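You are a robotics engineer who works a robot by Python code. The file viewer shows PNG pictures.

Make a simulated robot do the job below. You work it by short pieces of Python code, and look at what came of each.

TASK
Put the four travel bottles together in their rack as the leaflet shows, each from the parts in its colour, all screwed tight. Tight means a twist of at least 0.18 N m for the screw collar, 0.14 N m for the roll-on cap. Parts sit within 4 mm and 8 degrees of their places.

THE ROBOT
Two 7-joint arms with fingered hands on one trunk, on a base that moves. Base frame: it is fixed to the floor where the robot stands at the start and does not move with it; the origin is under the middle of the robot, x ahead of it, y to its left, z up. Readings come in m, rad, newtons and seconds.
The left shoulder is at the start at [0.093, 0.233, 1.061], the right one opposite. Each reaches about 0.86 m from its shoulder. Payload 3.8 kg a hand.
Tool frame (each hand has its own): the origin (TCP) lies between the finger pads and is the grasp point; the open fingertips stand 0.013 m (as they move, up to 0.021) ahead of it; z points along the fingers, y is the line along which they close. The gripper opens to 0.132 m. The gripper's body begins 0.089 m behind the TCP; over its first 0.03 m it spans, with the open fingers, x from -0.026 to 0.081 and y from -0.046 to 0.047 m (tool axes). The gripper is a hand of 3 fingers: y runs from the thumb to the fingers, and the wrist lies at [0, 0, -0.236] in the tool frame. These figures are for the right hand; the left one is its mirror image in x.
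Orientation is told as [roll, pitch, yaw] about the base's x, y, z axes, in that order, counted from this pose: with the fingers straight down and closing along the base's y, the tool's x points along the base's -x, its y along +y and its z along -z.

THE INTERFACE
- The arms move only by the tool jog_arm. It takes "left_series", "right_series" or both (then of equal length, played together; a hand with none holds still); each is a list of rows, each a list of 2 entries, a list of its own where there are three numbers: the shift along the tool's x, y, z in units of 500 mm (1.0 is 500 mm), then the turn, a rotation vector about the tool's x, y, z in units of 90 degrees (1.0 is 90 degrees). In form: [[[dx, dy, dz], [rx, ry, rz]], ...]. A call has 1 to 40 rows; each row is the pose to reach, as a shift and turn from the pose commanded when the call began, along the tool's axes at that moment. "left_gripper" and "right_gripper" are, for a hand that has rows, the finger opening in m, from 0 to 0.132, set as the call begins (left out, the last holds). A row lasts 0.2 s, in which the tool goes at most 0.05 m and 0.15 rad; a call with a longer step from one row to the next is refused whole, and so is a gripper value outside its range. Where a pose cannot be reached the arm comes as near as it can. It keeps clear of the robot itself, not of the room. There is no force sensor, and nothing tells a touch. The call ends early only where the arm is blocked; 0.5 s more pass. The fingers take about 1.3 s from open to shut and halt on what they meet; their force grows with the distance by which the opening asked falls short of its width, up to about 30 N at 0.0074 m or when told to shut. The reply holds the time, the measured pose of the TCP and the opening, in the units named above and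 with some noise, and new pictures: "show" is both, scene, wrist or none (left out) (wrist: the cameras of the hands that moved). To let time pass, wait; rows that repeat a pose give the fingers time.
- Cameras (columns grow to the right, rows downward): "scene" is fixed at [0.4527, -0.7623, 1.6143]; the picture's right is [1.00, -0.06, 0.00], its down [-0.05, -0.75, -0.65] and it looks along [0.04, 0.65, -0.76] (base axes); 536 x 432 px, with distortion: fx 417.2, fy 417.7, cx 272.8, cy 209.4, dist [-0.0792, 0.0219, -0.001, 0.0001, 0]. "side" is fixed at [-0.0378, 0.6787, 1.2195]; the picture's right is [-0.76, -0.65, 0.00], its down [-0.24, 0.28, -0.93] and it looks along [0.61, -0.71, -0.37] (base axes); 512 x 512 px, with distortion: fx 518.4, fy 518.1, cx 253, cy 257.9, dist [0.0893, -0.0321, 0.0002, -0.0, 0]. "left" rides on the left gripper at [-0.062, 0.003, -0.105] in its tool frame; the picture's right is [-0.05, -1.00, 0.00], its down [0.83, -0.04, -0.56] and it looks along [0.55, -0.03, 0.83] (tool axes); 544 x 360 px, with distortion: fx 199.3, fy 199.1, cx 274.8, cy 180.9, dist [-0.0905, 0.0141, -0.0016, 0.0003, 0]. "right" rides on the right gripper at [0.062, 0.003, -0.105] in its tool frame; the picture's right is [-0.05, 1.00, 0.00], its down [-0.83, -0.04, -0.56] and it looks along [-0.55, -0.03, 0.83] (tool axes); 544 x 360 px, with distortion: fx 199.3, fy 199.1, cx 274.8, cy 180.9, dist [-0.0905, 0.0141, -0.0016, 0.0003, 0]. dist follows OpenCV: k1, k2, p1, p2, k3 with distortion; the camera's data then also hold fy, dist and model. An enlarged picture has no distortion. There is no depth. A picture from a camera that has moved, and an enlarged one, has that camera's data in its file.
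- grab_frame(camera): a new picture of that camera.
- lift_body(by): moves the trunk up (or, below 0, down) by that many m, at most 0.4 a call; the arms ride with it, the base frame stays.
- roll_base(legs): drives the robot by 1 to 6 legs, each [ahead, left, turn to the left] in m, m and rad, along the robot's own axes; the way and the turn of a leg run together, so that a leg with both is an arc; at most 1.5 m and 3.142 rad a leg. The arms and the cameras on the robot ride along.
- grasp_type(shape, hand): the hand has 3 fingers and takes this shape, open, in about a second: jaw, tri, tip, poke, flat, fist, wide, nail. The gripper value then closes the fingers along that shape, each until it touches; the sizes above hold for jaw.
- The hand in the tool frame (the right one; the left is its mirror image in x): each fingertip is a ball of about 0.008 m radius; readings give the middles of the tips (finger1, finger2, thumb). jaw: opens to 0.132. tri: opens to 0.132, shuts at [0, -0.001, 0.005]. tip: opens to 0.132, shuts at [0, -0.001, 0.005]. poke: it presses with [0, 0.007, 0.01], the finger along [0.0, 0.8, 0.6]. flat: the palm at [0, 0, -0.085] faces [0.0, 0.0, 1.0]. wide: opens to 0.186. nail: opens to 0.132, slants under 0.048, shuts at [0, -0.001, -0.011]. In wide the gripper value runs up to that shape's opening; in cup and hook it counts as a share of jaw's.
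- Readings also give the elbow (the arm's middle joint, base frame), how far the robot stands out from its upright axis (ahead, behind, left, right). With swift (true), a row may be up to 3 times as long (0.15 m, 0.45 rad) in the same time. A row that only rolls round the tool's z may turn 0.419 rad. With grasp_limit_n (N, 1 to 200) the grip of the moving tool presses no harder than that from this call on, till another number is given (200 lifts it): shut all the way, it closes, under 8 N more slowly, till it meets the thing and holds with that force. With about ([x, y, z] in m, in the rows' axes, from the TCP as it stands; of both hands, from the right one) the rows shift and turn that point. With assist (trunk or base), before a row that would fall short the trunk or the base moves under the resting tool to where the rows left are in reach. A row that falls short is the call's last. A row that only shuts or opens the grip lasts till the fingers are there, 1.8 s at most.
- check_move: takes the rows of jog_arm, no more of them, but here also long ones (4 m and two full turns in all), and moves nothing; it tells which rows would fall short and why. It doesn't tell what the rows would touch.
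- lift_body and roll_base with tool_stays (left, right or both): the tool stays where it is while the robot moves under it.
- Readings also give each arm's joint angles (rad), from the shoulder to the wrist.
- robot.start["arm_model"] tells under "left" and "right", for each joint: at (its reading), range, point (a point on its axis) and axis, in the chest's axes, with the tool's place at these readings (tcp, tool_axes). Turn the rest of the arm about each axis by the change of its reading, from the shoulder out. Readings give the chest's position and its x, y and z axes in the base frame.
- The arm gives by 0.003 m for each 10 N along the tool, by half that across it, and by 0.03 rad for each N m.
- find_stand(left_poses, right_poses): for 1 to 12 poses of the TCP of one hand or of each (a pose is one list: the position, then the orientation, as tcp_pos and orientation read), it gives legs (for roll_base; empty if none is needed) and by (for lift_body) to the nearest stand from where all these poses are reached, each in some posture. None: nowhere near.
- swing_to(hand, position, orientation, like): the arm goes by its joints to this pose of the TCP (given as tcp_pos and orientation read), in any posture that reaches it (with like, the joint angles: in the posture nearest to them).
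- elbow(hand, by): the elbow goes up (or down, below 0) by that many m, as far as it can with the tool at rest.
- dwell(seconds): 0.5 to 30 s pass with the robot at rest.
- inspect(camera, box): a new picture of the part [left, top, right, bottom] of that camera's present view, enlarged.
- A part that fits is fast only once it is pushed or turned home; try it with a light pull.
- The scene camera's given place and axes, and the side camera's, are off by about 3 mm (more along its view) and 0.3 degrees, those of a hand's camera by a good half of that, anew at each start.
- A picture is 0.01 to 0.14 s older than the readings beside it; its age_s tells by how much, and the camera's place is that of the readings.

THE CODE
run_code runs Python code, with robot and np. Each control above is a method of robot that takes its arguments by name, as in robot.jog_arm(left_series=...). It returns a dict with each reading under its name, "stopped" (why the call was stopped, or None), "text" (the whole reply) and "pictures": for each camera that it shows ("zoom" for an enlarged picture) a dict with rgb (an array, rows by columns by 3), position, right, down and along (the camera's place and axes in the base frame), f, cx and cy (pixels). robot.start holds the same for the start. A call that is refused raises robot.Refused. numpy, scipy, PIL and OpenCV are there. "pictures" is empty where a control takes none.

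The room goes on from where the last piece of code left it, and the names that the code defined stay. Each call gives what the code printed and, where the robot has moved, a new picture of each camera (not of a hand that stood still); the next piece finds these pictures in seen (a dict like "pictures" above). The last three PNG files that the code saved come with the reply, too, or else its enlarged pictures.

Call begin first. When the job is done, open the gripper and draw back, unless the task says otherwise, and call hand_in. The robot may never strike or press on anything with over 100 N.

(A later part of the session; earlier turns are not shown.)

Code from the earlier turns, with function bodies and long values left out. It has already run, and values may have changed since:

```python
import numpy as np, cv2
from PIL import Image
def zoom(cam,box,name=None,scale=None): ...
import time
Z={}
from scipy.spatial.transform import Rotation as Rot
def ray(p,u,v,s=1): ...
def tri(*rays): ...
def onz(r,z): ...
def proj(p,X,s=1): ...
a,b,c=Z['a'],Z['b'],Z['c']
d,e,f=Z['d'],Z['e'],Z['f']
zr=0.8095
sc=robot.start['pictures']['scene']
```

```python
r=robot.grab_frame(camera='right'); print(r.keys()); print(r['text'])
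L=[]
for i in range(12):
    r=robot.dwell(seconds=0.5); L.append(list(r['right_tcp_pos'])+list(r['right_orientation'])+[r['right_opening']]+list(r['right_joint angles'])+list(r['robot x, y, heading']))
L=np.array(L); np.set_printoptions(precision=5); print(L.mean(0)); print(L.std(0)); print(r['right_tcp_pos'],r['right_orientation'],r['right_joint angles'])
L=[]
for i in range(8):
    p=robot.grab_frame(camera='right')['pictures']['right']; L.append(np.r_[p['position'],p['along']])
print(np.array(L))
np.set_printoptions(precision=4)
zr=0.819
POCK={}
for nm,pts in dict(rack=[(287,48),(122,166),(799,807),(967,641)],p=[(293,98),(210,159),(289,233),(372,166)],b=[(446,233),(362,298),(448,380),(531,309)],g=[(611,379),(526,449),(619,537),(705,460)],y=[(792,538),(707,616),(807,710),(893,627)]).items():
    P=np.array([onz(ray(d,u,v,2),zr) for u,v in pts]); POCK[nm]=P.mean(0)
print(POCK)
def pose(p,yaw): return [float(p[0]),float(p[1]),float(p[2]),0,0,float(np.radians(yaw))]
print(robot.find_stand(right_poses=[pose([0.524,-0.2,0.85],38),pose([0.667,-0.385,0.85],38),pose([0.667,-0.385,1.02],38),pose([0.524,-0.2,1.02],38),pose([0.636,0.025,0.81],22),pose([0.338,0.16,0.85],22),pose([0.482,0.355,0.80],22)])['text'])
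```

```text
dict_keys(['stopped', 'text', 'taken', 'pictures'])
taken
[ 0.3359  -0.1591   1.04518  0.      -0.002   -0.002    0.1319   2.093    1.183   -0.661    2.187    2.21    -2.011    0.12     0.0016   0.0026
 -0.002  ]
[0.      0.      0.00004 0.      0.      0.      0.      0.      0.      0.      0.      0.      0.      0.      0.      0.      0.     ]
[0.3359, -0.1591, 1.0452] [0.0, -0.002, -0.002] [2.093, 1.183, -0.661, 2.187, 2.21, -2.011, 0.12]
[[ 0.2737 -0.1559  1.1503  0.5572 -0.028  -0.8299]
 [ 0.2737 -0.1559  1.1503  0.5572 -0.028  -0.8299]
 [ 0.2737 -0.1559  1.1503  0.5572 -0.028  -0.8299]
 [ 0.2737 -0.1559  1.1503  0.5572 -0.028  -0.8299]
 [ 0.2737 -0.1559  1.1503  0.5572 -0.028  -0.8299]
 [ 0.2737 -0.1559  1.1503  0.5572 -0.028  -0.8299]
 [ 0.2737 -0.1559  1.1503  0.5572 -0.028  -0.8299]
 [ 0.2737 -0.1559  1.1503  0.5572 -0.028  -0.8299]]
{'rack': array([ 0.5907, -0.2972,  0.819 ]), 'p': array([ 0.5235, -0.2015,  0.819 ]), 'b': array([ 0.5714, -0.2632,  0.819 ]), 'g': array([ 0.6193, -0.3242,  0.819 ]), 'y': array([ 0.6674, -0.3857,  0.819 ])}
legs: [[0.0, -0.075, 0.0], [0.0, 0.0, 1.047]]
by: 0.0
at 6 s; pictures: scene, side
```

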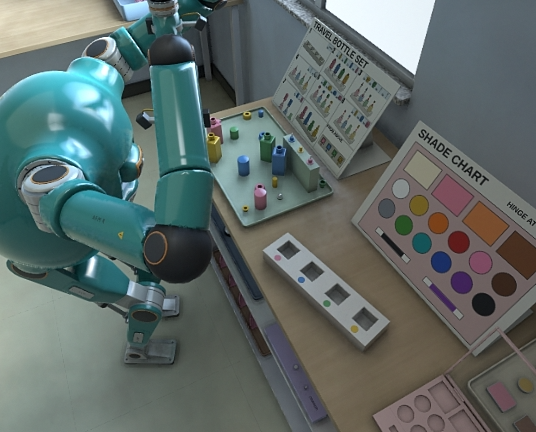

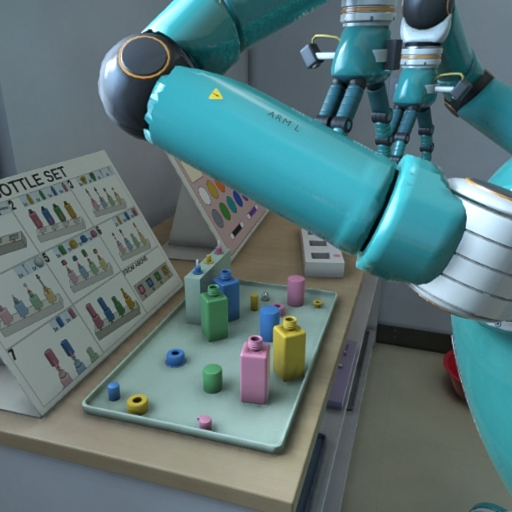

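```python
S={}
def upd(r):
    global S
    if 'right_tcp_pos' in r: S=r
    if r.get('stopped'): print('STOPPED:',r['stopped'])
    return r
r=upd(robot.lift_body(by=0.10)); print(r['text'])
for sh in ['tri','tip']:
    r=upd(robot.grasp_type(shape=sh,hand='right'))
    for g in [0.05,0.02,0.0]:
        r=upd(robot.jog_arm(right_series=[[[0,0,0],[0,0,0]]],right_gripper=g))
        print(sh,g,r['right_opening'],r['right_fingertips'])
        if g==0.02:
            zoom('side',[340,0,500,160],sh+'.png',1.5)
```

```text
time: 7.9
left_tcp_pos: [0.2877, 0.1006, 1.1937]
left_orientation: [0.0, 0.003, 0.002]
left_opening: 0.1319
left_shape: jaw
left_fingertips: [[-0.0123, 0.0744, 0.0055], [0.0117, 0.074, 0.0048], [-0.0001, -0.0746, 0.0044]]
left_joint angles: [2.03, 0.935, -0.702, 2.046, -0.897, 2.012, 0.248]
left_elbow: [0.3272, 0.3602, 1.2881]
right_tcp_pos: [0.3355, -0.1603, 1.1441]
right_orientation: [0.0, 0.005, -0.001]
right_opening: 0.1319
right_shape: jaw
right_fingertips: [[0.0124, 0.0738, 0.0048], [-0.0121, 0.0739, 0.005], [-0.0007, -0.0747, 0.0046]]
right_joint angles: [1.81, 1.108, -0.689, 2.093, 2.094, -2.012, -0.009]
right_elbow: [0.3068, -0.4243, 1.2403]
trunk travel left (down, up): [-0.45, 0.032]
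robot x, y, heading: [0.0017, 0.0026, -0.002]
stands out: [0.402, 0.28, 0.433, 0.497]
chest position: [0.012, -0.0002, 1.1528]
chest axes: [[0.9632, 0.0, -0.2688], [0.0, 1.0, 0.0], [0.2688, 0.0, 0.9632]]
tri 0.05 0.0451 [[0.0115, 0.0292, 0.004], [-0.012, 0.0291, 0.0051], [-0.0003, -0.0319, 0.0037]]
tri 0.02 0.0179 [[0.0122, 0.0173, 0.0043], [-0.0117, 0.0164, 0.0048], [-0.0005, -0.0178, 0.0044]]
tri 0.0 0.0 [[0.012, 0.0016, 0.0034], [-0.0121, 0.0007, 0.0025], [-0.0002, 0.001, 0.0011]]
tip 0.05 0.0495 [[0.0117, 0.0322, 0.0044], [-0.0118, 0.0323, 0.005], [-0.0002, -0.0335, 0.0042]]
tip 0.02 0.0214 [[0.0121, 0.0168, 0.005], [-0.0121, 0.0172, 0.0048], [0.0002, -0.0188, 0.0041]]
tip 0.0 0.0 [[0.0115, 0.004, 0.0055], [-0.0122, 0.0045, 0.0054], [-0.0008, -0.0051, 0.0027]]
at 20 s; pictures: scene, right, left, side, tri.png, tip.png
```

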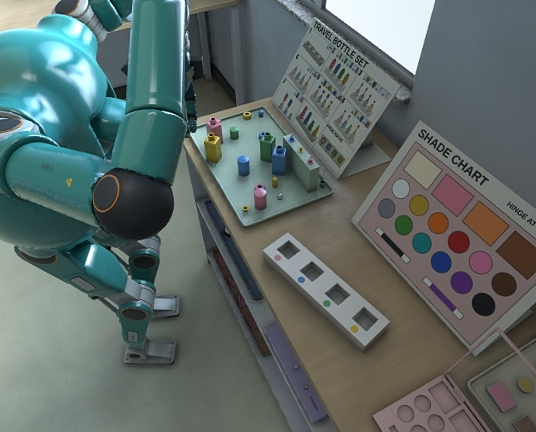

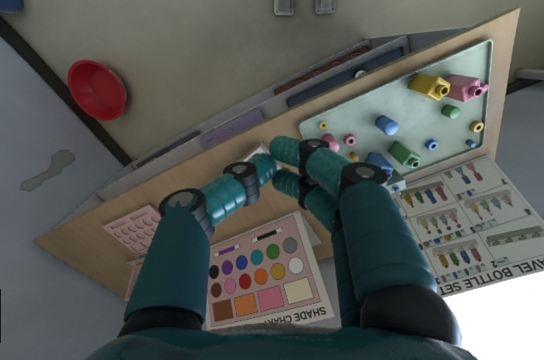

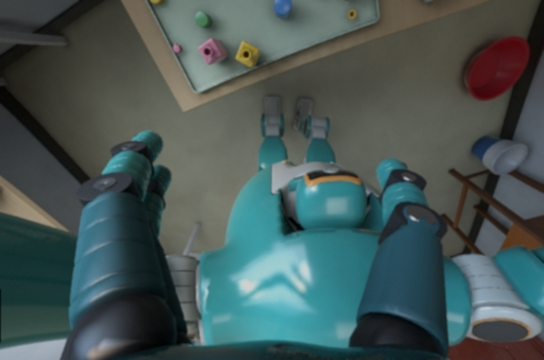

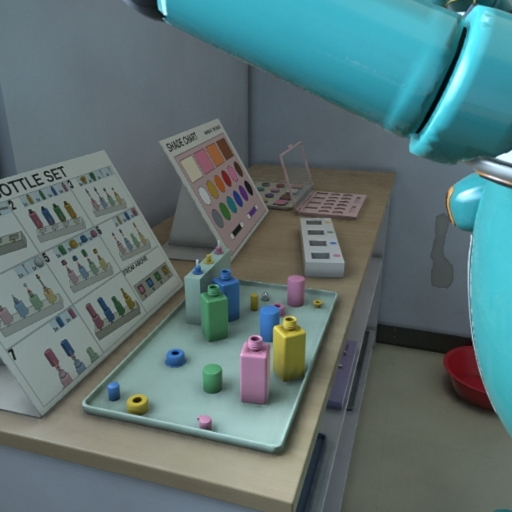

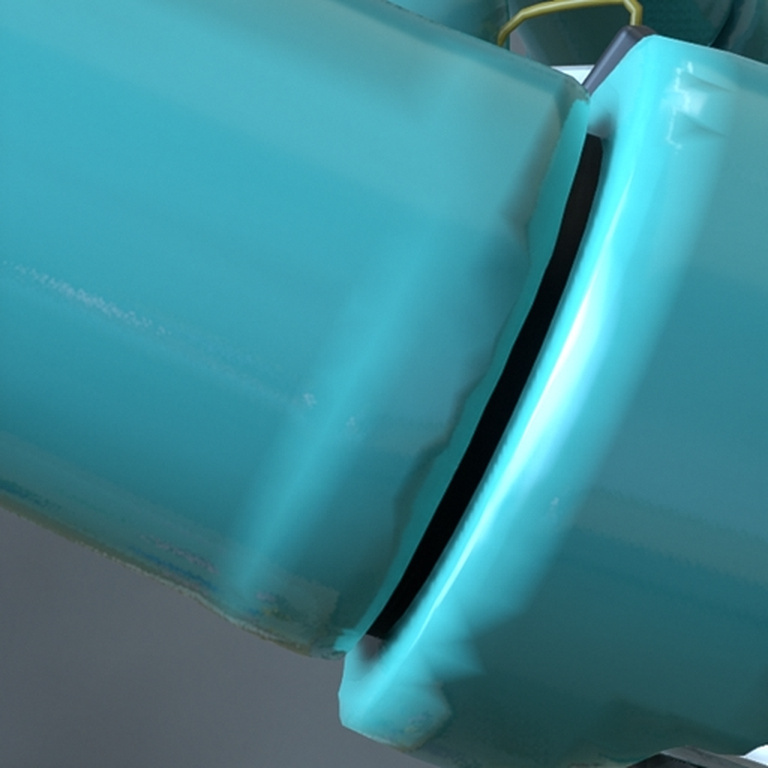

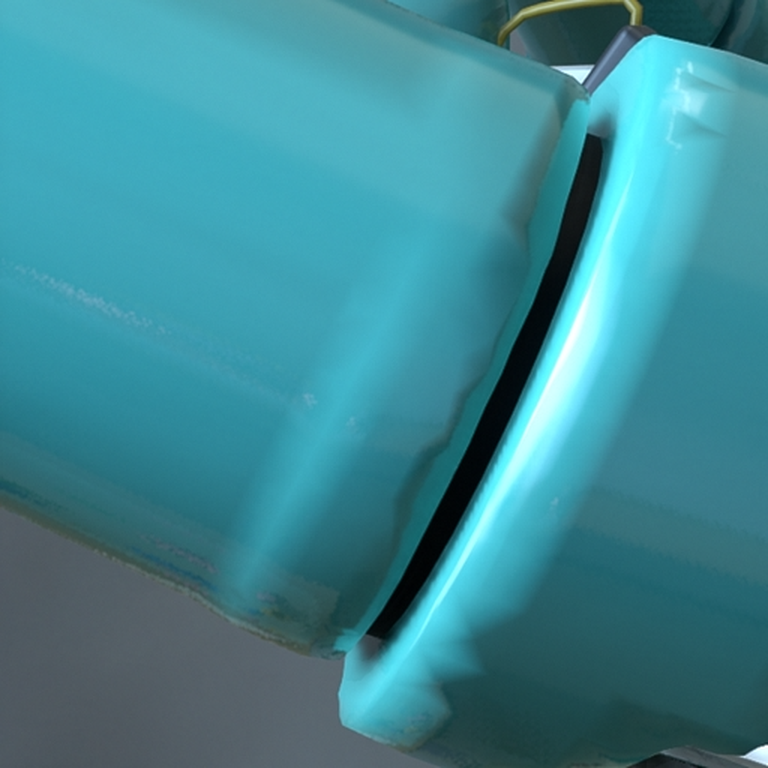

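```python
R0=np.diag([-1.,1,-1])
def ori2R(o): return Rot.from_euler('xyz',o).as_matrix()@R0
def R2ori(R): return Rot.from_matrix(R@R0).as_euler('xyz')
def Rd(yaw,pitch=0,roll=0): return ori2R(np.radians([roll,pitch,yaw]))
AM=robot.start['arm_model']
def rv(v): return cv2.Rodrigues(np.asarray(v,float))[0]
def fk(h,q,full=False):
    m=AM[h]; R=np.eye(3); t=np.zeros(3); pts=[]; ax=[]
    for i in range(7):
        a=np.array(m['axis'][i]);a/=np.linalg.norm(a);p=np.array(m['point'][i])
        pts.append(R@p+t); ax.append(R@a)
        Ri=rv(a*(q[i]-m['at'][i])); t=t+R@(p-Ri@p); R=R@Ri
    P=R@np.array(m['tcp'])+t; RR=R@np.array(m['tool_axes']).T
    return (P,RR,np.array(pts),np.array(ax)) if full else (P,RR)
def chest(s=None):
    s=s or S; return np.array(s['chest position']),np.array(s['chest axes']).T
def fkw(h,s=None):
    s=s or S; c,C=chest(s); P,R=fk(h,s[h+'_joint angles']); return c+C@P,C@R
for h in ['left','right']:
    P,R=fkw(h); print(P,R2ori(R),S[h+'_tcp_pos'],S[h+'_orientation'])
def ik(h,P,R,c,C,q0,iters=60):
    Pt=C.T@(P-c);Rt=C.T@R; rg=np.array(AM[h]['range']); q=np.array(q0,float); mid=rg.mean(1); w=(rg[:,1]-rg[:,0])/2
    for i in range(iters):
        p,r,pts,ax=fk(h,q,True)
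        e=np.r_[Pt-p,0.3*cv2.Rodrigues(Rt@r.T)[0].ravel()]
        J=np.r_[np.cross(ax,p-pts).T,0.3*ax.T]
        Ji=J.T@np.linalg.inv(J@J.T+1e-4*np.eye(6))
        g=-((q-mid)/w)**5*0.3
        dq=Ji@e+(np.eye(7)-Ji@J)@g*(i<iters-10)
        dq*=min(1,0.3/np.abs(dq).max()); q=np.clip(q+dq,rg[:,0],rg[:,1])
    return q,np.linalg.norm(e),c+C@pts[3],np.min(np.minimum(q-rg[:,0],rg[:,1]-q))
def chest_at(x,y,hd,up=0.1):
    Rz=rv([0,0,np.radians(hd)]); 
    k=up/0.1; pit=np.radians(29.07+(15.6-29.07)*k); c=np.array([0.045+(0.0103-0.045)*k,0,1.0494+0.1034*k])
    return np.array([x,y,0])+Rz@c, Rz@rv([0,pit,0])
T=[('rackP',[0.524,-0.2,0.87]),('rackY',[0.667,-0.385,0.87]),('rackYhi',[0.667,-0.385,1.02]),('rackPhi',[0.524,-0.2,1.03]),('hous',[0.636,0.025,0.81]),('yb',[0.338,0.16,0.85]),('ybhi',[0.338,0.16,1.0]),('bh',[0.482,0.355,0.80]),('ph',[0.346,0.32,0.80]),('pump',[0.559,0.125,1.02])]
for st in [(0.05,-0.05,22.5),(0.03,0.05,22.5),(0.1,-0.15,22.5),(0.15,-0.28,22.5)]:
    c,C=chest_at(*st); print(st)
    for n,P in T:
        q,e,el,mg=ik('right',np.array(P),Rd(30),c,C,S['right_joint angles']); print('  ',n,q.round(2),round(e,3),el.round(2),round(mg,2))
```

```text
[0.2856 0.1031 1.1954] [-0.0004  0.0004  0.0004] [0.287, 0.1015, 1.1935] [-0.002, 0.0, 0.001]
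[ 0.3352 -0.1584  1.145 ] [ 0.0001 -0.0002  0.0001] [0.3359, -0.1606, 1.1455] [0.001, -0.001, 0.0]
(0.05, -0.05, 22.5)
   rackP [ 1.22  1.56 -1.11  2.17  1.52 -1.33 -0.77] 0.0 [ 0.42 -0.47  1.18] 0.34
   rackY [ 0.94  1.62 -0.88  1.47  1.69 -1.33 -1.6 ] 0.0 [ 0.4  -0.5   1.17] 0.67
   rackYhi [ 1.42  1.75 -1.08  1.44  1.8  -1.62 -1.63] 0.0 [ 0.39 -0.49  1.23] 0.38
   rackPhi [ 1.73  1.69 -1.2   2.14  1.89 -1.59 -0.84] 0.0 [ 0.4  -0.47  1.25] 0.38
   hous [ 1.55  0.77 -1.36  1.27  1.5  -1.35 -0.86] 0.0 [ 0.51 -0.24  1.11] 0.66
   yb [ 1.85  0.37 -1.54  1.77  1.53 -1.32  0.08] 0.0 [ 0.48 -0.09  1.16] 0.69
   ybhi [ 2.11  0.49 -1.39  1.78  1.85 -1.45  0.02] 0.0 [ 0.47 -0.11  1.26] 0.56
   bh [ 1.8  -0.36 -1.22  0.03  1.38 -1.34 -0.95] 0.059 [0.35 0.03 1.09] 0.0
   ph [ 1.78 -0.21 -1.42  0.72  1.49 -1.37 -0.41] 0.0 [0.35 0.03 1.1 ] 0.19
   pump [ 2.03  0.67 -1.45  1.3   1.85 -1.56 -0.65] 0.0 [ 0.49 -0.17  1.25] 0.45
(0.03, 0.05, 22.5)
   rackP [ 0.76  1.78 -0.75  2.08  1.62 -1.22 -1.11] 0.0 [ 0.35 -0.42  1.21] 0.43
   rackY [ 0.84  1.61 -0.79  1.14  1.74 -1.37 -1.94] 0.0 [ 0.37 -0.4   1.16] 0.64
   rackYhi [ 1.34  1.74 -1.05  1.11  1.78 -1.65 -1.96] 0.0 [ 0.37 -0.39  1.23] 0.36
   rackPhi [ 0.98  1.95 -0.57  2.03  1.94 -1.54 -1.19] 0.0 [ 0.32 -0.42  1.26] 0.47
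   hous [ 1.45  1.01 -1.32  1.42  1.5  -1.33 -0.97] 0.0 [ 0.48 -0.22  1.12] 0.68
   yb [ 1.78  0.67 -1.57  2.11  1.45 -1.3   0.13] 0.0 [ 0.49 -0.08  1.17] 0.4
   ybhi [ 2.08  0.79 -1.4   2.12  1.86 -1.42  0.05] 0.0 [ 0.47 -0.1   1.27] 0.39
   bh [ 1.7   0.05 -1.34  0.68  1.45 -1.39 -0.72] 0.0 [0.4  0.07 1.09] 0.45
   ph [ 1.74  0.19 -1.52  1.39  1.47 -1.33 -0.13] 0.0 [0.43 0.04 1.11] 0.6
   pump [ 1.99  0.97 -1.46  1.57  1.86 -1.54 -0.69] 0.0 [ 0.48 -0.16  1.26] 0.47
(0.1, -0.15, 22.5)
   rackP [ 1.54  1.29 -1.39  2.24  1.48 -1.34 -0.4 ] 0.0 [ 0.53 -0.49  1.18] 0.27
   rackY [ 1.09  1.61 -1.    1.8   1.62 -1.32 -1.22] 0.0 [ 0.46 -0.59  1.18] 0.68
   rackYhi [ 1.55  1.73 -1.15  1.77  1.83 -1.6  -1.26] 0.0 [ 0.45 -0.59  1.24] 0.41
   rackPhi [ 1.97  1.41 -1.37  2.2   1.92 -1.52 -0.49] 0.0 [ 0.51 -0.5   1.27] 0.31
   hous [ 1.63  0.51 -1.39  1.13  1.49 -1.37 -0.73] 0.0 [ 0.55 -0.25  1.11] 0.64
   yb [ 1.9   0.03 -1.5   1.35  1.59 -1.35  0.  ] 0.0 [ 0.46 -0.11  1.15] 0.43
   ybhi [ 2.17  0.14 -1.35  1.37  1.85 -1.5  -0.03] 0.0 [ 0.45 -0.12  1.25] 0.51
   bh [ 1.81 -0.4  -1.26  0.03  1.37 -1.32 -0.81] 0.144 [ 0.38 -0.06  1.09] 0.0
   ph [ 1.87 -0.4  -1.36  0.18  1.52 -1.31 -0.58] 0.077 [ 0.35 -0.05  1.11] 0.0
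   pump [ 2.08  0.34 -1.4   0.98  1.82 -1.6  -0.62] 0.0 [ 0.5  -0.17  1.24] 0.4
(0.15, -0.28, 22.5)
code9:31: RuntimeWarning: divide by zero encountered in scalar divide
  dq*=min(1,0.3/np.abs(dq).max()); q=np.clip(q+dq,rg[:,0],rg[:,1])
   rackP [ 1.76  0.86 -1.52  2.08  1.52 -1.32 -0.1 ] 0.0 [ 0.61 -0.48  1.18] 0.44
   rackY [ 1.42  1.4  -1.28  1.97  1.55 -1.34 -0.79] 0.0 [ 0.56 -0.66  1.17] 0.54
   rackYhi [ 1.85  1.51 -1.38  1.95  1.85 -1.55 -0.85] 0.0 [ 0.54 -0.66  1.25] 0.46
   rackPhi [ 2.08  0.97 -1.4   2.05  1.92 -1.48 -0.2 ] 0.0 [ 0.59 -0.49  1.28] 0.47
   hous [ 1.73 -0.05 -1.24  0.38  1.4  -1.41 -0.93] 0.0 [ 0.49 -0.23  1.1 ] 0.34
   yb [ 2.16 -0.4  -1.04  0.03  1.44 -1.43 -0.69] 0.211 [ 0.37 -0.16  1.19] 0.0
   ybhi [ 2.38 -0.4  -1.14  0.12  1.73 -1.64 -0.54] 0.021 [ 0.35 -0.16  1.21] 0.0
   bh [ 1.85 -0.4  -1.31  0.03  1.36 -1.29 -0.67] 0.282 [ 0.43 -0.19  1.1 ] 0.0
   ph [ 1.89 -0.4  -1.36  0.15  1.48 -1.28 -0.45] 0.268 [ 0.43 -0.19  1.11] 0.0
   pump [ 2.13 -0.09 -1.22  0.44  1.64 -1.64 -0.71] 0.035 [ 0.42 -0.18  1.21] 0.31
at 20 s; pictures: none, as the robot has not moved
```

```python
LOG=[]
def upd(r):
    global S
    if 'right_tcp_pos' in r:
        S=r; LOG.append({k:v for k,v in r.items() if k not in('pictures','text')})
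    if r.get('stopped'): print('STOPPED:',r['stopped'])
    return r
CMD={}
def meas(h='right'): return np.array(S[h+'_tcp_pos']),fkw(h)[1]
def sync(h=None):
    for k in ([h] if h else ['left','right']):
        P,R=meas(k); CMD[k]=(P,Rot.from_matrix(R).as_matrix())
def mkrows(h,P,R,v=0.04,w=0.12,n=None,start=None,ease=True):
    P0,R0_=CMD[h]; Ps,Rs=start if start else CMD[h]
    dr=Rot.from_matrix(Rs.T@R).as_rotvec(); dist=np.linalg.norm(P-Ps); ang=np.linalg.norm(dr)
    if n is None:
        n=max(1,int(np.ceil(max(dist/v,ang/w))))
    if ease and n>=3:
        wts=np.r_[0.33,0.66,np.ones(n-2),0.66,0.33]; wts=wts*1.0; s=np.cumsum(wts)/wts.sum()
    else: s=np.arange(1,n+1)/n
    return [(Ps+(P-Ps)*k, Rs@rv(dr*k)) for k in s]
def rel(h,poses):
    P0,Q0=CMD[h]
    return [[[float(x) for x in Q0.T@(P-P0)/0.5],[float(x) for x in Rot.from_matrix(Q0.T@R).as_rotvec()/(np.pi/2)]] for P,R in poses]
def play(h,poses,grip=None,lim=None):
    i=0; r=None
    while i<len(poses):
        j=i+1
        while j<len(poses) and j-i<40 and np.linalg.norm(Rot.from_matrix(CMD[h][1].T@poses[j][1]).as_rotvec())<2.9: j+=1
        kw={h+'_series':rel(h,poses[i:j])}
        if grip is not None and i==0: kw[h+'_gripper']=float(grip)
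        if lim is not None and i==0: kw['grasp_limit_n']=lim
        r=upd(robot.jog_arm(**kw)); CMD[h]=poses[j-1]; i=j
        if r.get('stopped'):
            print(r['text'][:600]); sync(h); raise RuntimeError('stopped')
    return r
def go(P=None,R=None,h='right',grip=None,lim=None,v=0.04,w=0.12,n=None,quiet=False):
    P=CMD[h][0] if P is None else np.array(P,float); R=CMD[h][1] if R is None else R
    r=play(h,mkrows(h,P,R,v,w,n),grip,lim)
    e=meas(h)[0]-P; er=Rot.from_matrix(meas(h)[1]@R.T).as_rotvec()
    if not quiet or np.linalg.norm(e)>0.003: print(h,'at',P,'err mm',(e*1000).round(1),'mrad',(er*1000).round(1),'open',S[h+'_opening'])
    return r
def by(dx=0,dy=0,dz=0,h='right',**k): return go(CMD[h][0]+np.array([dx,dy,dz]),h=h,**k)
def grip(g,lim=None,h='right'):
    r=play(h,[CMD[h]],g,lim); print('open',S[h+'_opening'],S[h+'_fingertips']); return r
def check(P,R,h='right'):
    return robot.check_move(**{h+'_series':rel(h,[(np.array(P,float),R)])})['text']
upd(robot.grasp_type(shape='jaw',hand='right'))
r=upd(robot.roll_base(legs=[[-0.2,0,0]])); print(r['text']); sync()
print(check([0.08,0.35,0.92],Rd(0),'left'))
```

```text
time: 21.9
left_tcp_pos: [0.0813, 0.1021, 1.1957]
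left_orientation: [0.002, -0.005, 0.002]
left_opening: 0.1319
left_shape: jaw
left_fingertips: [[-0.0123, 0.0744, 0.0055], [0.0117, 0.074, 0.0048], [-0.0001, -0.0746, 0.0044]]
left_joint angles: [2.033, 0.935, -0.7, 2.047, -0.897, 2.012, 0.25]
left_elbow: [0.1287, 0.3585, 1.2883]
right_tcp_pos: [0.1305, -0.1604, 1.1467]
right_orientation: [0.0, -0.006, -0.001]
right_opening: 0.1316
right_shape: jaw
right_fingertips: [[0.0117, 0.0744, 0.0053], [-0.0121, 0.0743, 0.0053], [0.0001, -0.075, 0.0044]]
right_joint angles: [1.812, 1.11, -0.688, 2.094, 2.094, -2.012, -0.007]
right_elbow: [0.1072, -0.4232, 1.2388]
trunk travel left (down, up): [-0.448, 0.033]
robot x, y, heading: [-0.2032, -0.0027, 0.002]
stands out: [0.396, 0.28, 0.433, 0.497]
chest position: [-0.1967, 0.0005, 1.1534]
chest axes: [[0.9646, 0.0, -0.2638], [0.0, 1.0, 0.0], [0.2638, 0.0, 0.9646]]
every row is in reach
left fingertips at the last pose, as now bent (base frame): [[0.095, 0.424, 0.915], [0.071, 0.424, 0.915], [0.083, 0.275, 0.916]]
at 22 s; pictures: scene, right, left, side
```

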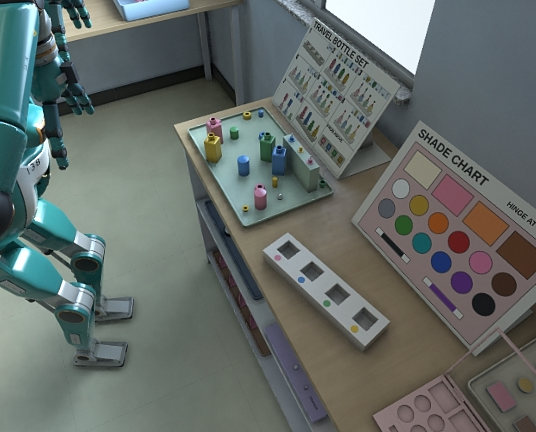

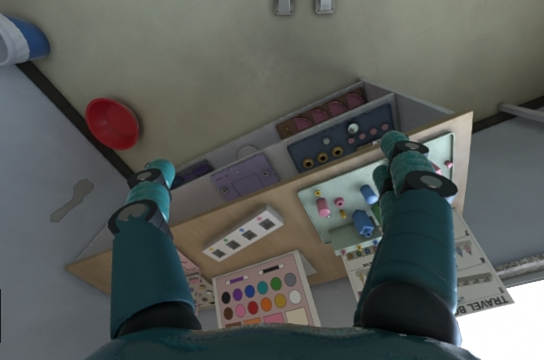

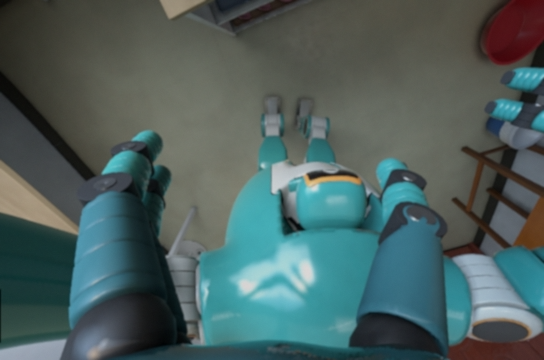

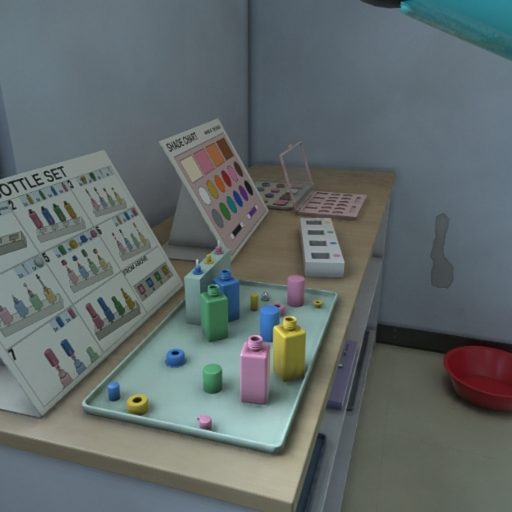

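```python
print(onz(ray(sc,175,124),0.786))
go([0.06,0.33,0.92],Rd(0),'left',grip=0.03); print(S['left_elbow'],S['left_joint angles'])
go([0.0,0.38,0.65],Rd(0),'left'); print(S['left_elbow'],S['left_joint angles'])
print(check([-0.22,0.38,0.45],Rd(0),'left'))
go([-0.22,0.38,0.45],Rd(0),'left'); print(S['left_elbow'],S['left_joint angles'],S['stands out'])
```

```text
[0.2044 0.3348 0.786 ]
left at [0.06 0.33 0.92] err mm [ 11.9 -85.4 105.2] mrad [-2.1  5.4  2.2] open 0.027
[0.0287, 0.5076, 1.125] [1.096, 1.265, -0.225, 2.51, -1.178, 2.005, -0.066]
left at [0.   0.38 0.65] err mm [  72.  -135.3  374.7] mrad [-2.7  3.4  4.5] open 0.0287
[0.0298, 0.5033, 1.1248] [1.094, 1.265, -0.225, 2.51, -1.182, 2.004, -0.066]
left hand would fall short: row 1 (row 1: joint 4, 6 at its end (1 is at the shoulder); short by 0.296 m and 0.0 rad; the last pose is in reach with the trunk moved by -0.35 m; with assist the robot looks for a place from which the rows are in reach)
left fingertips at the last pose, as now bent (base frame): [[-0.14, 0.266, 0.822], [-0.164, 0.266, 0.822], [-0.151, 0.219, 0.823]]
left at [-0.22  0.38  0.45] err mm [ 291.  -134.8  574.5] mrad [-1.9 14.6 12.8] open 0.029
[0.0249, 0.5096, 1.1256] [1.089, 1.271, -0.223, 2.51, -1.171, 2.002, -0.059] [0.396, 0.28, 0.581, 0.497]
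at 25 s; pictures: scene, right, left, side
```

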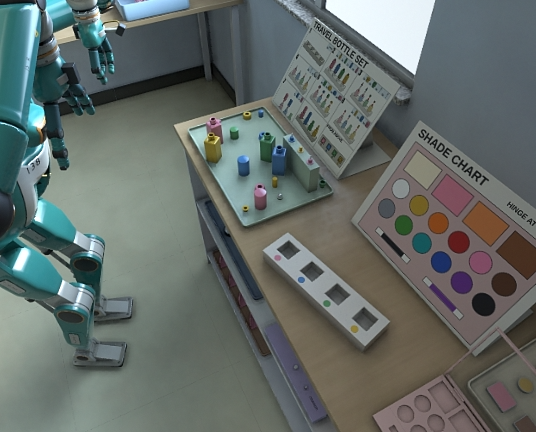

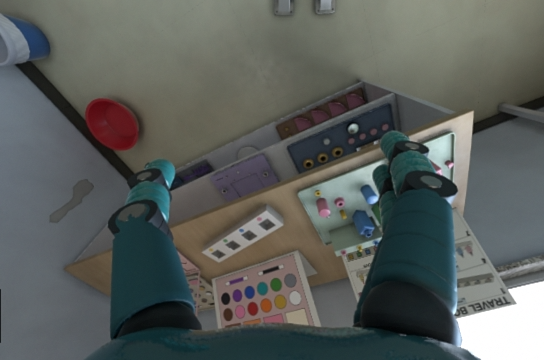

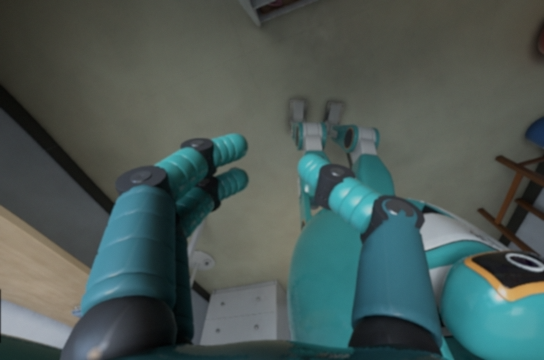

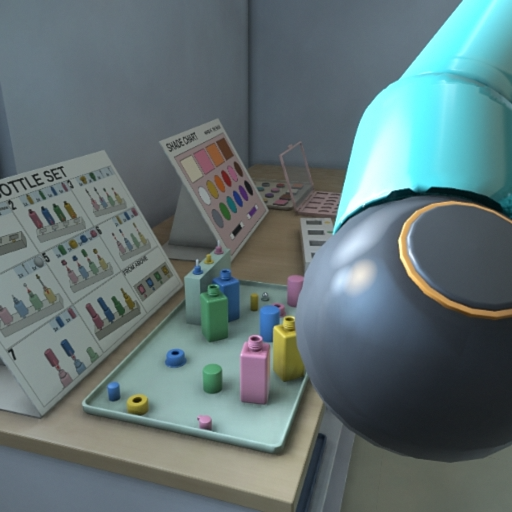

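```python
print(S['text'][:400]); print([k for k in S.keys()])
sync()
def go(P=None,R=None,h='right',grip=None,lim=None,v=0.04,w=0.12,n=None,quiet=False,tol=0.008):
    P=CMD[h][0] if P is None else np.array(P,float); R=CMD[h][1] if R is None else R
    r=play(h,mkrows(h,P,R,v,w,n),grip,lim)
    e=meas(h)[0]-P; er=Rot.from_matrix(meas(h)[1]@R.T).as_rotvec()
    if not quiet or np.linalg.norm(e)>0.003: print(h,'at',P,'err mm',(e*1000).round(1),'mrad',(er*1000).round(1),'open',S[h+'_opening'])
    if np.linalg.norm(e)>tol or np.linalg.norm(er)>0.06:
        print(r['text'][:400],S[h+'_joint angles']); sync(h); raise RuntimeError('off target')
    return r
c,C=chest()
q0=np.array(S['left_joint angles'])
q1,e,el,mg=ik('left',np.array([-0.2,0.38,0.42]),Rd(0),c,C,[0,0.2,0,0.6,-1.2,0.4,0]); print(q1,e,el,mg)
for s in np.linspace(0,1,9):
    q=q0+(q1-q0)*s; P,R,pts,ax=fk('left',q,True); print(round(s,2),(c+C@P).round(2),(c+C@pts[3]).round(2),(c+C@pts[6]).round(2))
```

```text
time: 25.2
left_tcp_pos: [0.071, 0.2452, 1.0245]
left_orientation: [-0.001, 0.013, 0.012]
left_opening: 0.029
left_shape: jaw
left_fingertips: [[-0.0122, 0.0235, 0.0046], [0.0114, 0.023, 0.0048], [0.0006, -0.024, 0.0042]]
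left_joint angles: [1.089, 1.271, -0.223, 2.51, -1.171, 2.002, -0.059]
left_elbow: [0.0249, 0.5096, 1.1256]
left hand out of reach, approached as far as the arm can: row 1 (row 1
['stopped', 'text', 'time', 'left_tcp_pos', 'left_orientation', 'left_opening', 'left_shape', 'left_fingertips', 'left_joint angles', 'left_elbow', 'left hand out of reach, approached as far as the arm can', 'right_tcp_pos', 'right_orientation', 'right_opening', 'right_shape', 'right_fingertips', 'right_joint angles', 'right_elbow', "left joints allow a turn about the tool's z of", 'trunk travel left (down, up)', 'robot x, y, heading', 'stands out', 'chest position', 'chest axes', 'pictures']
[-0.4269  0.4285 -0.2056  1.3809  0.4164 -0.6399  1.5574] 2.9893669801409083e-16 [-0.3558  0.3658  0.9112] 0.7250532264487917
0.0 [0.07 0.25 1.02] [0.03 0.51 1.13] [0.07 0.25 1.21]
0.12 [0.04 0.16 1.02] [0.02 0.5  1.07] [0.11 0.24 1.17]
0.25 [0.06 0.1  1.06] [-0.01  0.5   1.02] [0.14 0.24 1.12]
0.38 [0.14 0.09 1.08] [-0.05  0.49  0.97] [0.17 0.26 1.06]
0.5 [0.25 0.14 1.03] [-0.1   0.47  0.93] [0.19 0.3  0.97]
0.62 [0.31 0.23 0.89] [-0.16  0.45  0.9 ] [0.16 0.34 0.86]
0.75 [0.26 0.33 0.69] [-0.23  0.43  0.89] [0.09 0.37 0.75]
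0.88 [0.07 0.39 0.51] [-0.29  0.4   0.89] [-0.04  0.39  0.65]
1.0 [-0.2   0.38  0.42] [-0.36  0.37  0.91] [-0.2   0.38  0.6 ]
at 25 s; pictures: none, as the robot has not moved
```

```python
r=upd(robot.roll_base(legs=[[-0.15,0,0]])); sync()
P0=CMD['left'][0]
way=[[0.04,0.27,1.02],[0.05,0.36,0.9],[-0.02,0.40,0.70],[-0.2,0.40,0.5],[-0.35,0.38,0.42]]
print(robot.check_move(left_series=rel('left',[(np.array(p),Rd(0)) for p in way]))['text'])
```

```text
every row is in reach
left fingertips at the last pose, as now bent (base frame): [[-0.337, 0.403, 0.415], [-0.361, 0.403, 0.415], [-0.349, 0.356, 0.416]]
at 27 s; pictures: scene, right, left, side
```

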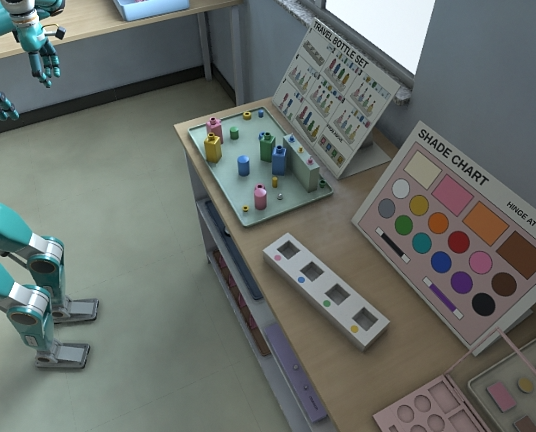

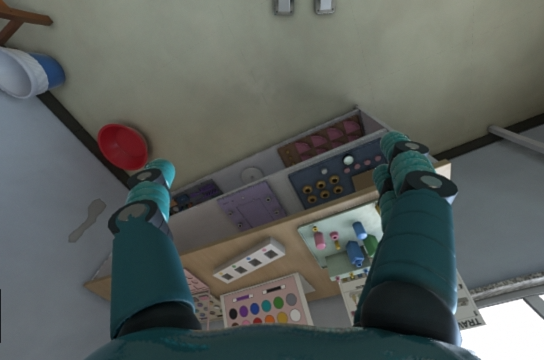

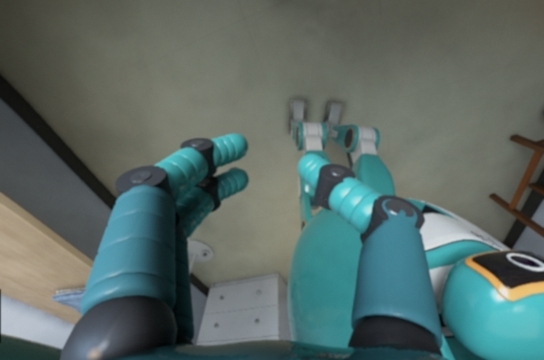

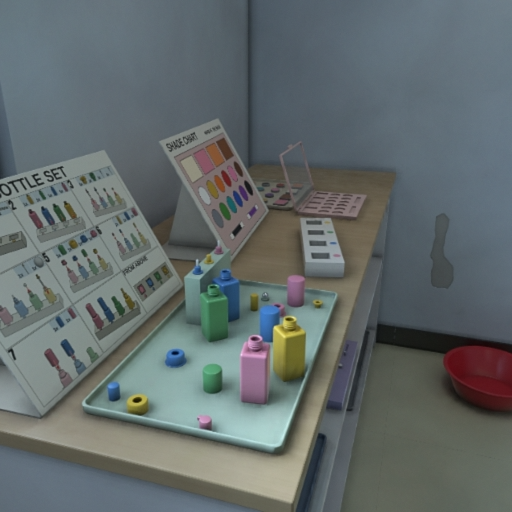

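```python
for p in way:
    go(p,Rd(0),'left'); print(S['left_elbow'],S['left_joint angles'])
print(S['stands out'],S['robot x, y, heading'],S['chest position'])
x,y,hd=S['robot x, y, heading']
r=upd(robot.roll_base(legs=[[-0.12-x,0.0-y,0],[0,0,np.radians(22.5)-hd]])); sync()
print(S['stands out'],S['robot x, y, heading'],S['chest position'])
```

```text
left at [0.04 0.27 1.02] err mm [-0.8  0.6  1.1] mrad [-1.4  3.9  1.6] open 0.0288
[-0.124, 0.5095, 1.1816] [1.347, 1.408, -0.688, 2.124, -1.361, 1.806, -0.497]
left at [0.05 0.36 0.9 ] err mm [-1.1 -0.5  1.4] mrad [-1.8  2.2  1.7] open 0.0288
[-0.1851, 0.5426, 1.1665] [0.972, 1.567, -0.735, 2.054, -1.56, 1.478, -0.812]
left at [-0.02  0.4   0.7 ] err mm [ 0.4 -0.5  0.8] mrad [-0.7  1.5 -0.5] open 0.0288
[-0.2215, 0.5474, 1.1007] [0.597, 1.454, -0.962, 1.957, -1.957, 1.03, -0.829]
left at [-0.2  0.4  0.5] err mm [ 0.7 -1.6  0.3] mrad [-1.6  1.  -0.3] open 0.0288
[-0.3073, 0.5232, 0.9857] [0.168, 1.133, -1.091, 1.681, -2.576, 0.661, -0.625]
left at [-0.35  0.38  0.42] err mm [ 1.4 -2.1 -0.7] mrad [-2.6  0.7 -0.3] open 0.0288
[-0.4479, 0.4467, 0.9288] [-0.269, 0.747, -0.716, 1.391, -2.859, 0.504, -0.908]
[0.396, 0.28, 0.523, 0.497] [-0.3524, -0.0005, -0.002] [-0.3424, 0.0008, 1.1548]
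[0.397, 0.28, 0.523, 0.497] [-0.1211, 0.0016, 0.387] [-0.11, 0.0033, 1.154]
at 40 s; pictures: scene, right, left, side
```

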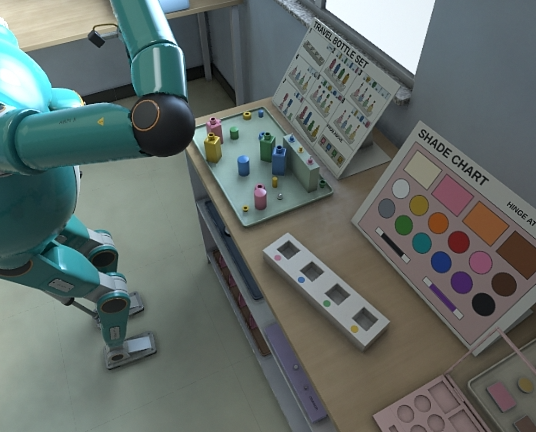

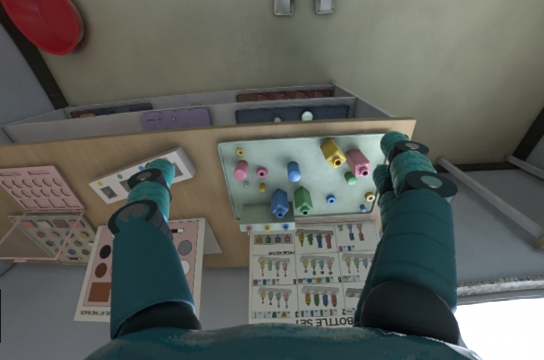

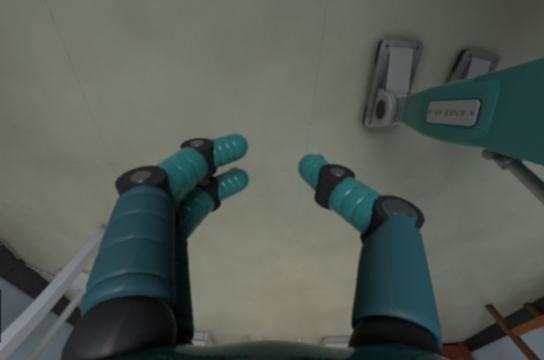

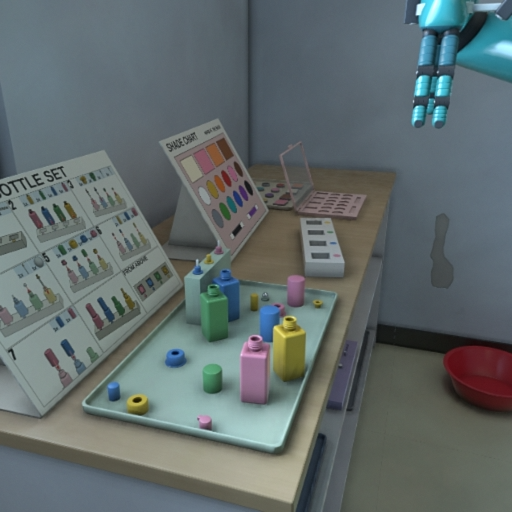

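```python
r=upd(robot.roll_base(legs=[[0.135,0.0,0]])); sync()
print(S['robot x, y, heading'],S['chest position'],S['right_tcp_pos'])
go([0.45,0.0,1.08],Rd(22)); 
go([0.42,0.1,0.99],Rd(-48)); print(S['right_joint angles'],S['right_elbow'])
CAM={k:{kk:vv for kk,vv in robot.start['pictures'][k].items() if kk!='rgb'} for k in ['scene','side']}
def campose(cam):
    return CAM[cam] if cam in CAM else robot.grab_frame(camera=cam)['pictures'][cam]
SZ=dict(scene=(536,432),side=(512,512),right=(544,360),left=(544,360))
def look(cam,X,half=None,px=None):
    p=campose(cam); u,v=proj(p,np.array(X,float))[0]; W,H=SZ[cam]
    if half: px=2*half*p['f']/np.linalg.norm(np.array(X)-p['position'])
    px=px or H/6
    w=px*W/H; h=px
    l=np.clip(u-w/2,0,W-w); t=np.clip(v-h/2,0,H-h)
    return robot.inspect(camera=cam,box=[int(round(l)),int(round(t)),int(round(l+w)),int(round(t+h))])['pictures']['zoom']
ims=[]
for sh in ['jaw','tip','tri','nail']:
    upd(robot.grasp_type(shape=sh,hand='right')); grip(0.012)
    ims.append(look('side',CMD['right'][0]+[0,0,0.03],0.07)['rgb'])
Image.fromarray(np.vstack([np.hstack(ims[:2]),np.hstack(ims[2:])])).save('a.png')
```

```text
[0.0056, 0.0522, 0.393] [0.0206, 0.0587, 1.1537] [0.384, 0.0342, 1.1433]
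right at [0.45 0.   1.08] err mm [-3.9 -1.2  0.7] mrad [ 1.1 -0.6  2.1] open 0.1316
right at [0.42 0.1  0.99] err mm [-5.5  0.4  1.8] mrad [ 0.5 -1.   2. ] open 0.1316
[1.772, 1.033, -1.204, 2.07, 1.742, -1.593, 1.093] [0.4619, -0.1976, 1.2149]
open 0.0117 [[0.0129, 0.0108, 0.0052], [-0.0123, 0.0104, 0.0058], [0.0001, -0.0127, 0.003]]
open 0.0116 [[0.0121, 0.0123, 0.0047], [-0.011, 0.0124, 0.0052], [-0.0004, -0.0143, 0.0041]]
open 0.0119 [[0.0119, 0.0114, 0.0042], [-0.0117, 0.0113, 0.0041], [-0.0005, -0.0131, 0.0031]]
open 0.012 [[0.0119, 0.0117, -0.0126], [-0.0123, 0.0123, -0.0123], [0.0004, -0.0146, -0.0127]]
at 61 s; pictures: scene, right, left, side, a.png
```

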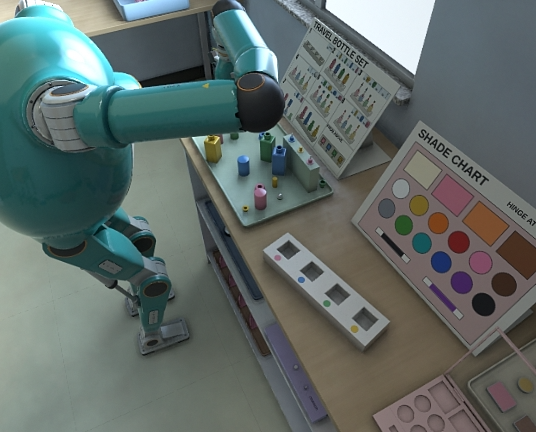

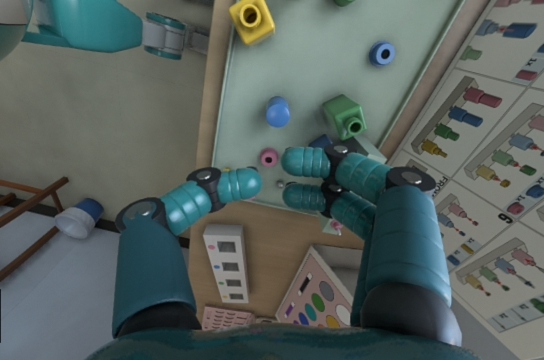

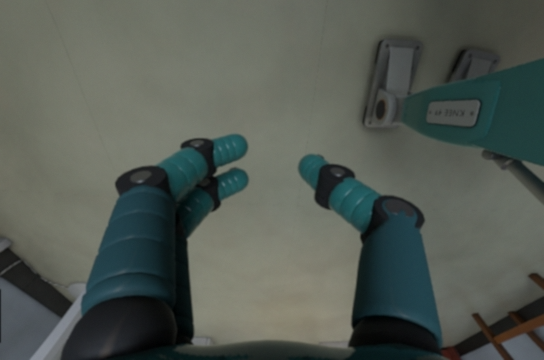

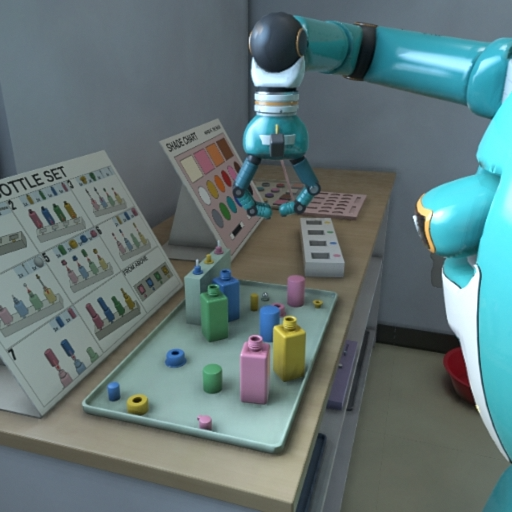

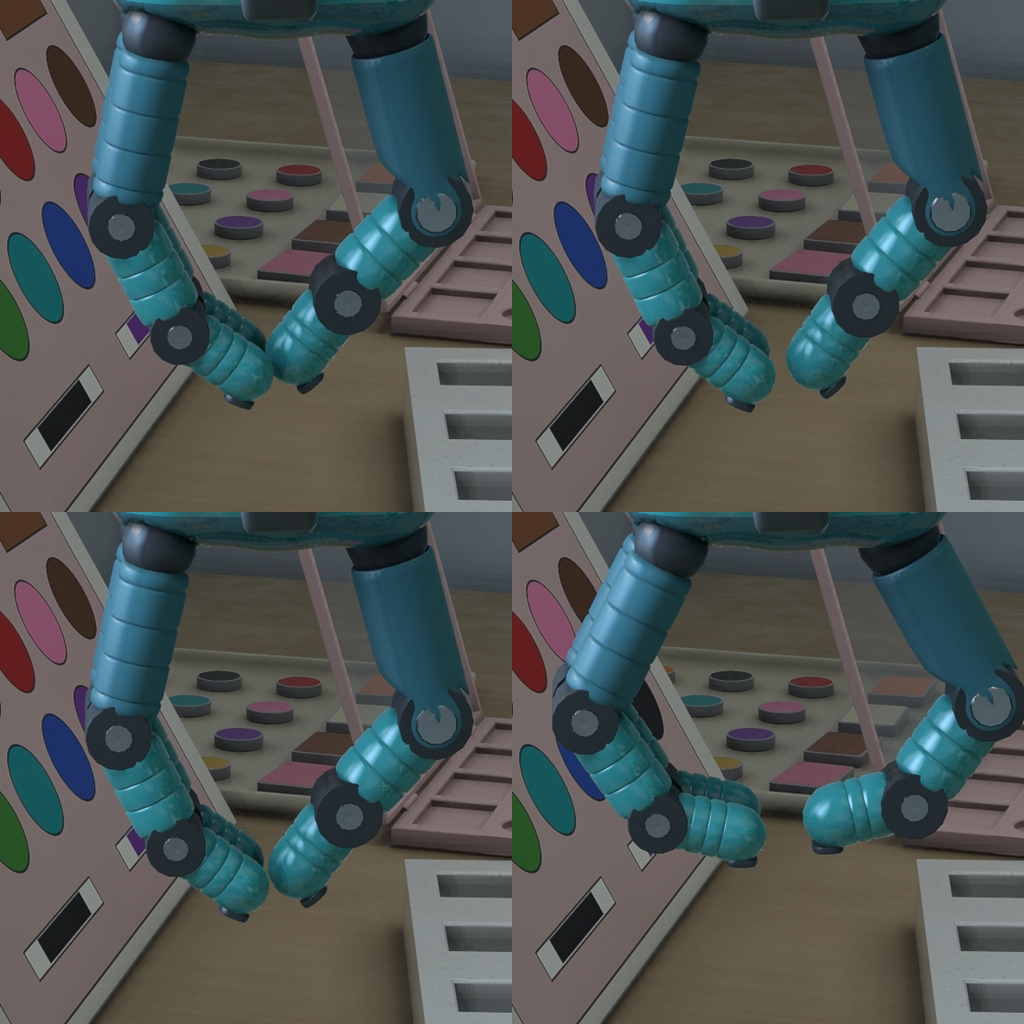

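```python
upd(robot.grasp_type(shape='jaw',hand='right')); grip(0.13)
CMD['right']=(CMD['right'][0]+np.array([-0.0047,-0.0004,0.0012]),CMD['right'][1])
go([0.5,-0.15,1.0],Rd(38))
DOT={k:onz(ray(d,u,v,2),0.8193) for k,(u,v) in dict(p=(219,215),b=(375,360),g=(543,517),y=(727,689)).items()}
def dotcen(p,X,r=0.007):
    # rectify onto the horizontal plane through X, centroid of coloured blob
    n=161; s=0.013/80
    gx,gy=np.meshgrid((np.arange(n)-80)*s,(np.arange(n)-80)*s)
    Pw=np.stack([X[0]+gx,X[1]+gy,0*gx+X[2]],-1).reshape(-1,3)
    uv=proj(p,Pw).astype(np.float32).reshape(n,n,2)
    im=cv2.remap(p['rgb'],uv[...,0],uv[...,1],cv2.INTER_LINEAR,borderMode=cv2.BORDER_REPLICATE).astype(float)
    ch=im/ (im.sum(2,keepdims=True)+1)
    c0=np.median(ch[70:91,70:91].reshape(-1,3),0)
    m=(np.linalg.norm(ch-c0,axis=2)<0.5*np.linalg.norm(c0-np.array([.32,.335,.345]))).astype(np.uint8)
    nl,lab=cv2.connectedComponents(m); 
    if lab[80,80]==0: return None
    m=(lab==lab[80,80]).astype(np.uint8)
    cs=max(cv2.findContours(m,cv2.RETR_EXTERNAL,cv2.CHAIN_APPROX_NONE)[0],key=len)[:,0].astype(float)
    if len(cs)<50: return None
    A=np.c_[2*cs,np.ones(len(cs))]; sol=np.linalg.lstsq(A,(cs**2).sum(1),rcond=None)[0]; rr=np.sqrt(sol[2]+sol[0]**2+sol[1]**2)
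    res=np.std(np.linalg.norm(cs-sol[:2],axis=1)-rr)*s
    Xc=np.array([X[0]+(sol[0]-80)*s,X[1]+(sol[1]-80)*s,X[2]])
    if res>0.0003 or abs(rr*s-r)>0.001: return None
    u,v=proj(p,Xc)[0]
    return ((u-p['cx'])/p['f'],(v-p['cy'])/p['f']),Xc,rr*s,res
t0=time.time()
OBS=[]
def obs_dots():
    o=dict(cmd=CMD['right'],S=LOG[-1],d={})
    p0=campose('right'); o['cam']={k:v for k,v in p0.items() if k!='rgb'}
    for k,X in DOT.items():
        u,v=proj(p0,X)[0]
        if not(30<u<514 and 25<v<300): continue
        p=look('right',X,0.016); q=dotcen(p,X)
        if q: o['d'][k]=q[0]; print('  ',k,((q[1]-X)*1000).round(1)[:2],round(q[2]*1000,2),end=';')
    print(); OBS.append(o)
obs_dots(); print(time.time()-t0)
for cam in ['scene','side']:
    for k,X in DOT.items():
        print(cam,k,dotcen(look(cam,X),X))
```

```text
open 0.1291 [[0.012, 0.0732, 0.0046], [-0.0118, 0.0727, 0.005], [0.0003, -0.0727, 0.0039]]
right at [ 0.5  -0.15  1.  ] err mm [0.9 0.2 2.4] mrad [ 6.3 -1.4  3.4] open 0.1298
   p [ 1.6 -3.1] 7.8;   b [ 0.5 -2.7] 7.79;   g [-0.1 -2.6] 7.81;   y [-0.8 -2.3] 7.86;
7.017657518386841
scene p ((np.float64(0.01133063961897759), np.float64(0.11583832156147407)), array([ 0.4965, -0.2221,  0.8193]), np.float64(0.007805202884076212), np.float64(5.452974226012268e-05))
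scene b ((np.float64(0.06826325046714644), np.float64(0.16866931130610197)), array([ 0.5447, -0.2835,  0.8193]), np.float64(0.007835172110118506), np.float64(5.8833714904277796e-05))
scene g ((np.float64(0.129964206625217), np.float64(0.22627861302259578)), array([ 0.5927, -0.345 ,  0.8193]), np.float64(0.007808467620907832), np.float64(5.628476044154506e-05))
scene y ((np.float64(0.19736357417884434), np.float64(0.28901526244428644)), array([ 0.6407, -0.4064,  0.8193]), np.float64(0.00783758390790053), np.float64(4.6273265351805154e-05))
side p ((np.float64(0.16102506853059298), np.float64(-0.004837418465011106)), array([ 0.499 , -0.2221,  0.8193]), np.float64(0.007807376938945146), np.float64(7.672909323807937e-05))
side b ((np.float64(0.15423915326845736), np.float64(-0.02867252618783978)), array([ 0.5469, -0.2837,  0.8193]), np.float64(0.007802124901855233), np.float64(9.383143634903314e-05))
side g ((np.float64(0.14830357973402883), np.float64(-0.049737570940296676)), array([ 0.5947, -0.3453,  0.8193]), np.float64(0.007699676500413435), np.float64(7.76909418829138e-05))
side y ((np.float64(0.14291960317493363), np.float64(-0.06860718464217959)), array([ 0.6429, -0.4072,  0.8193]), np.float64(0.0077470436182322175), np.float64(0.00010599328607562704))
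at 66 s; pictures: scene, right, side, 104_zoom.png, 105_zoom.png, 106_zoom.png
```

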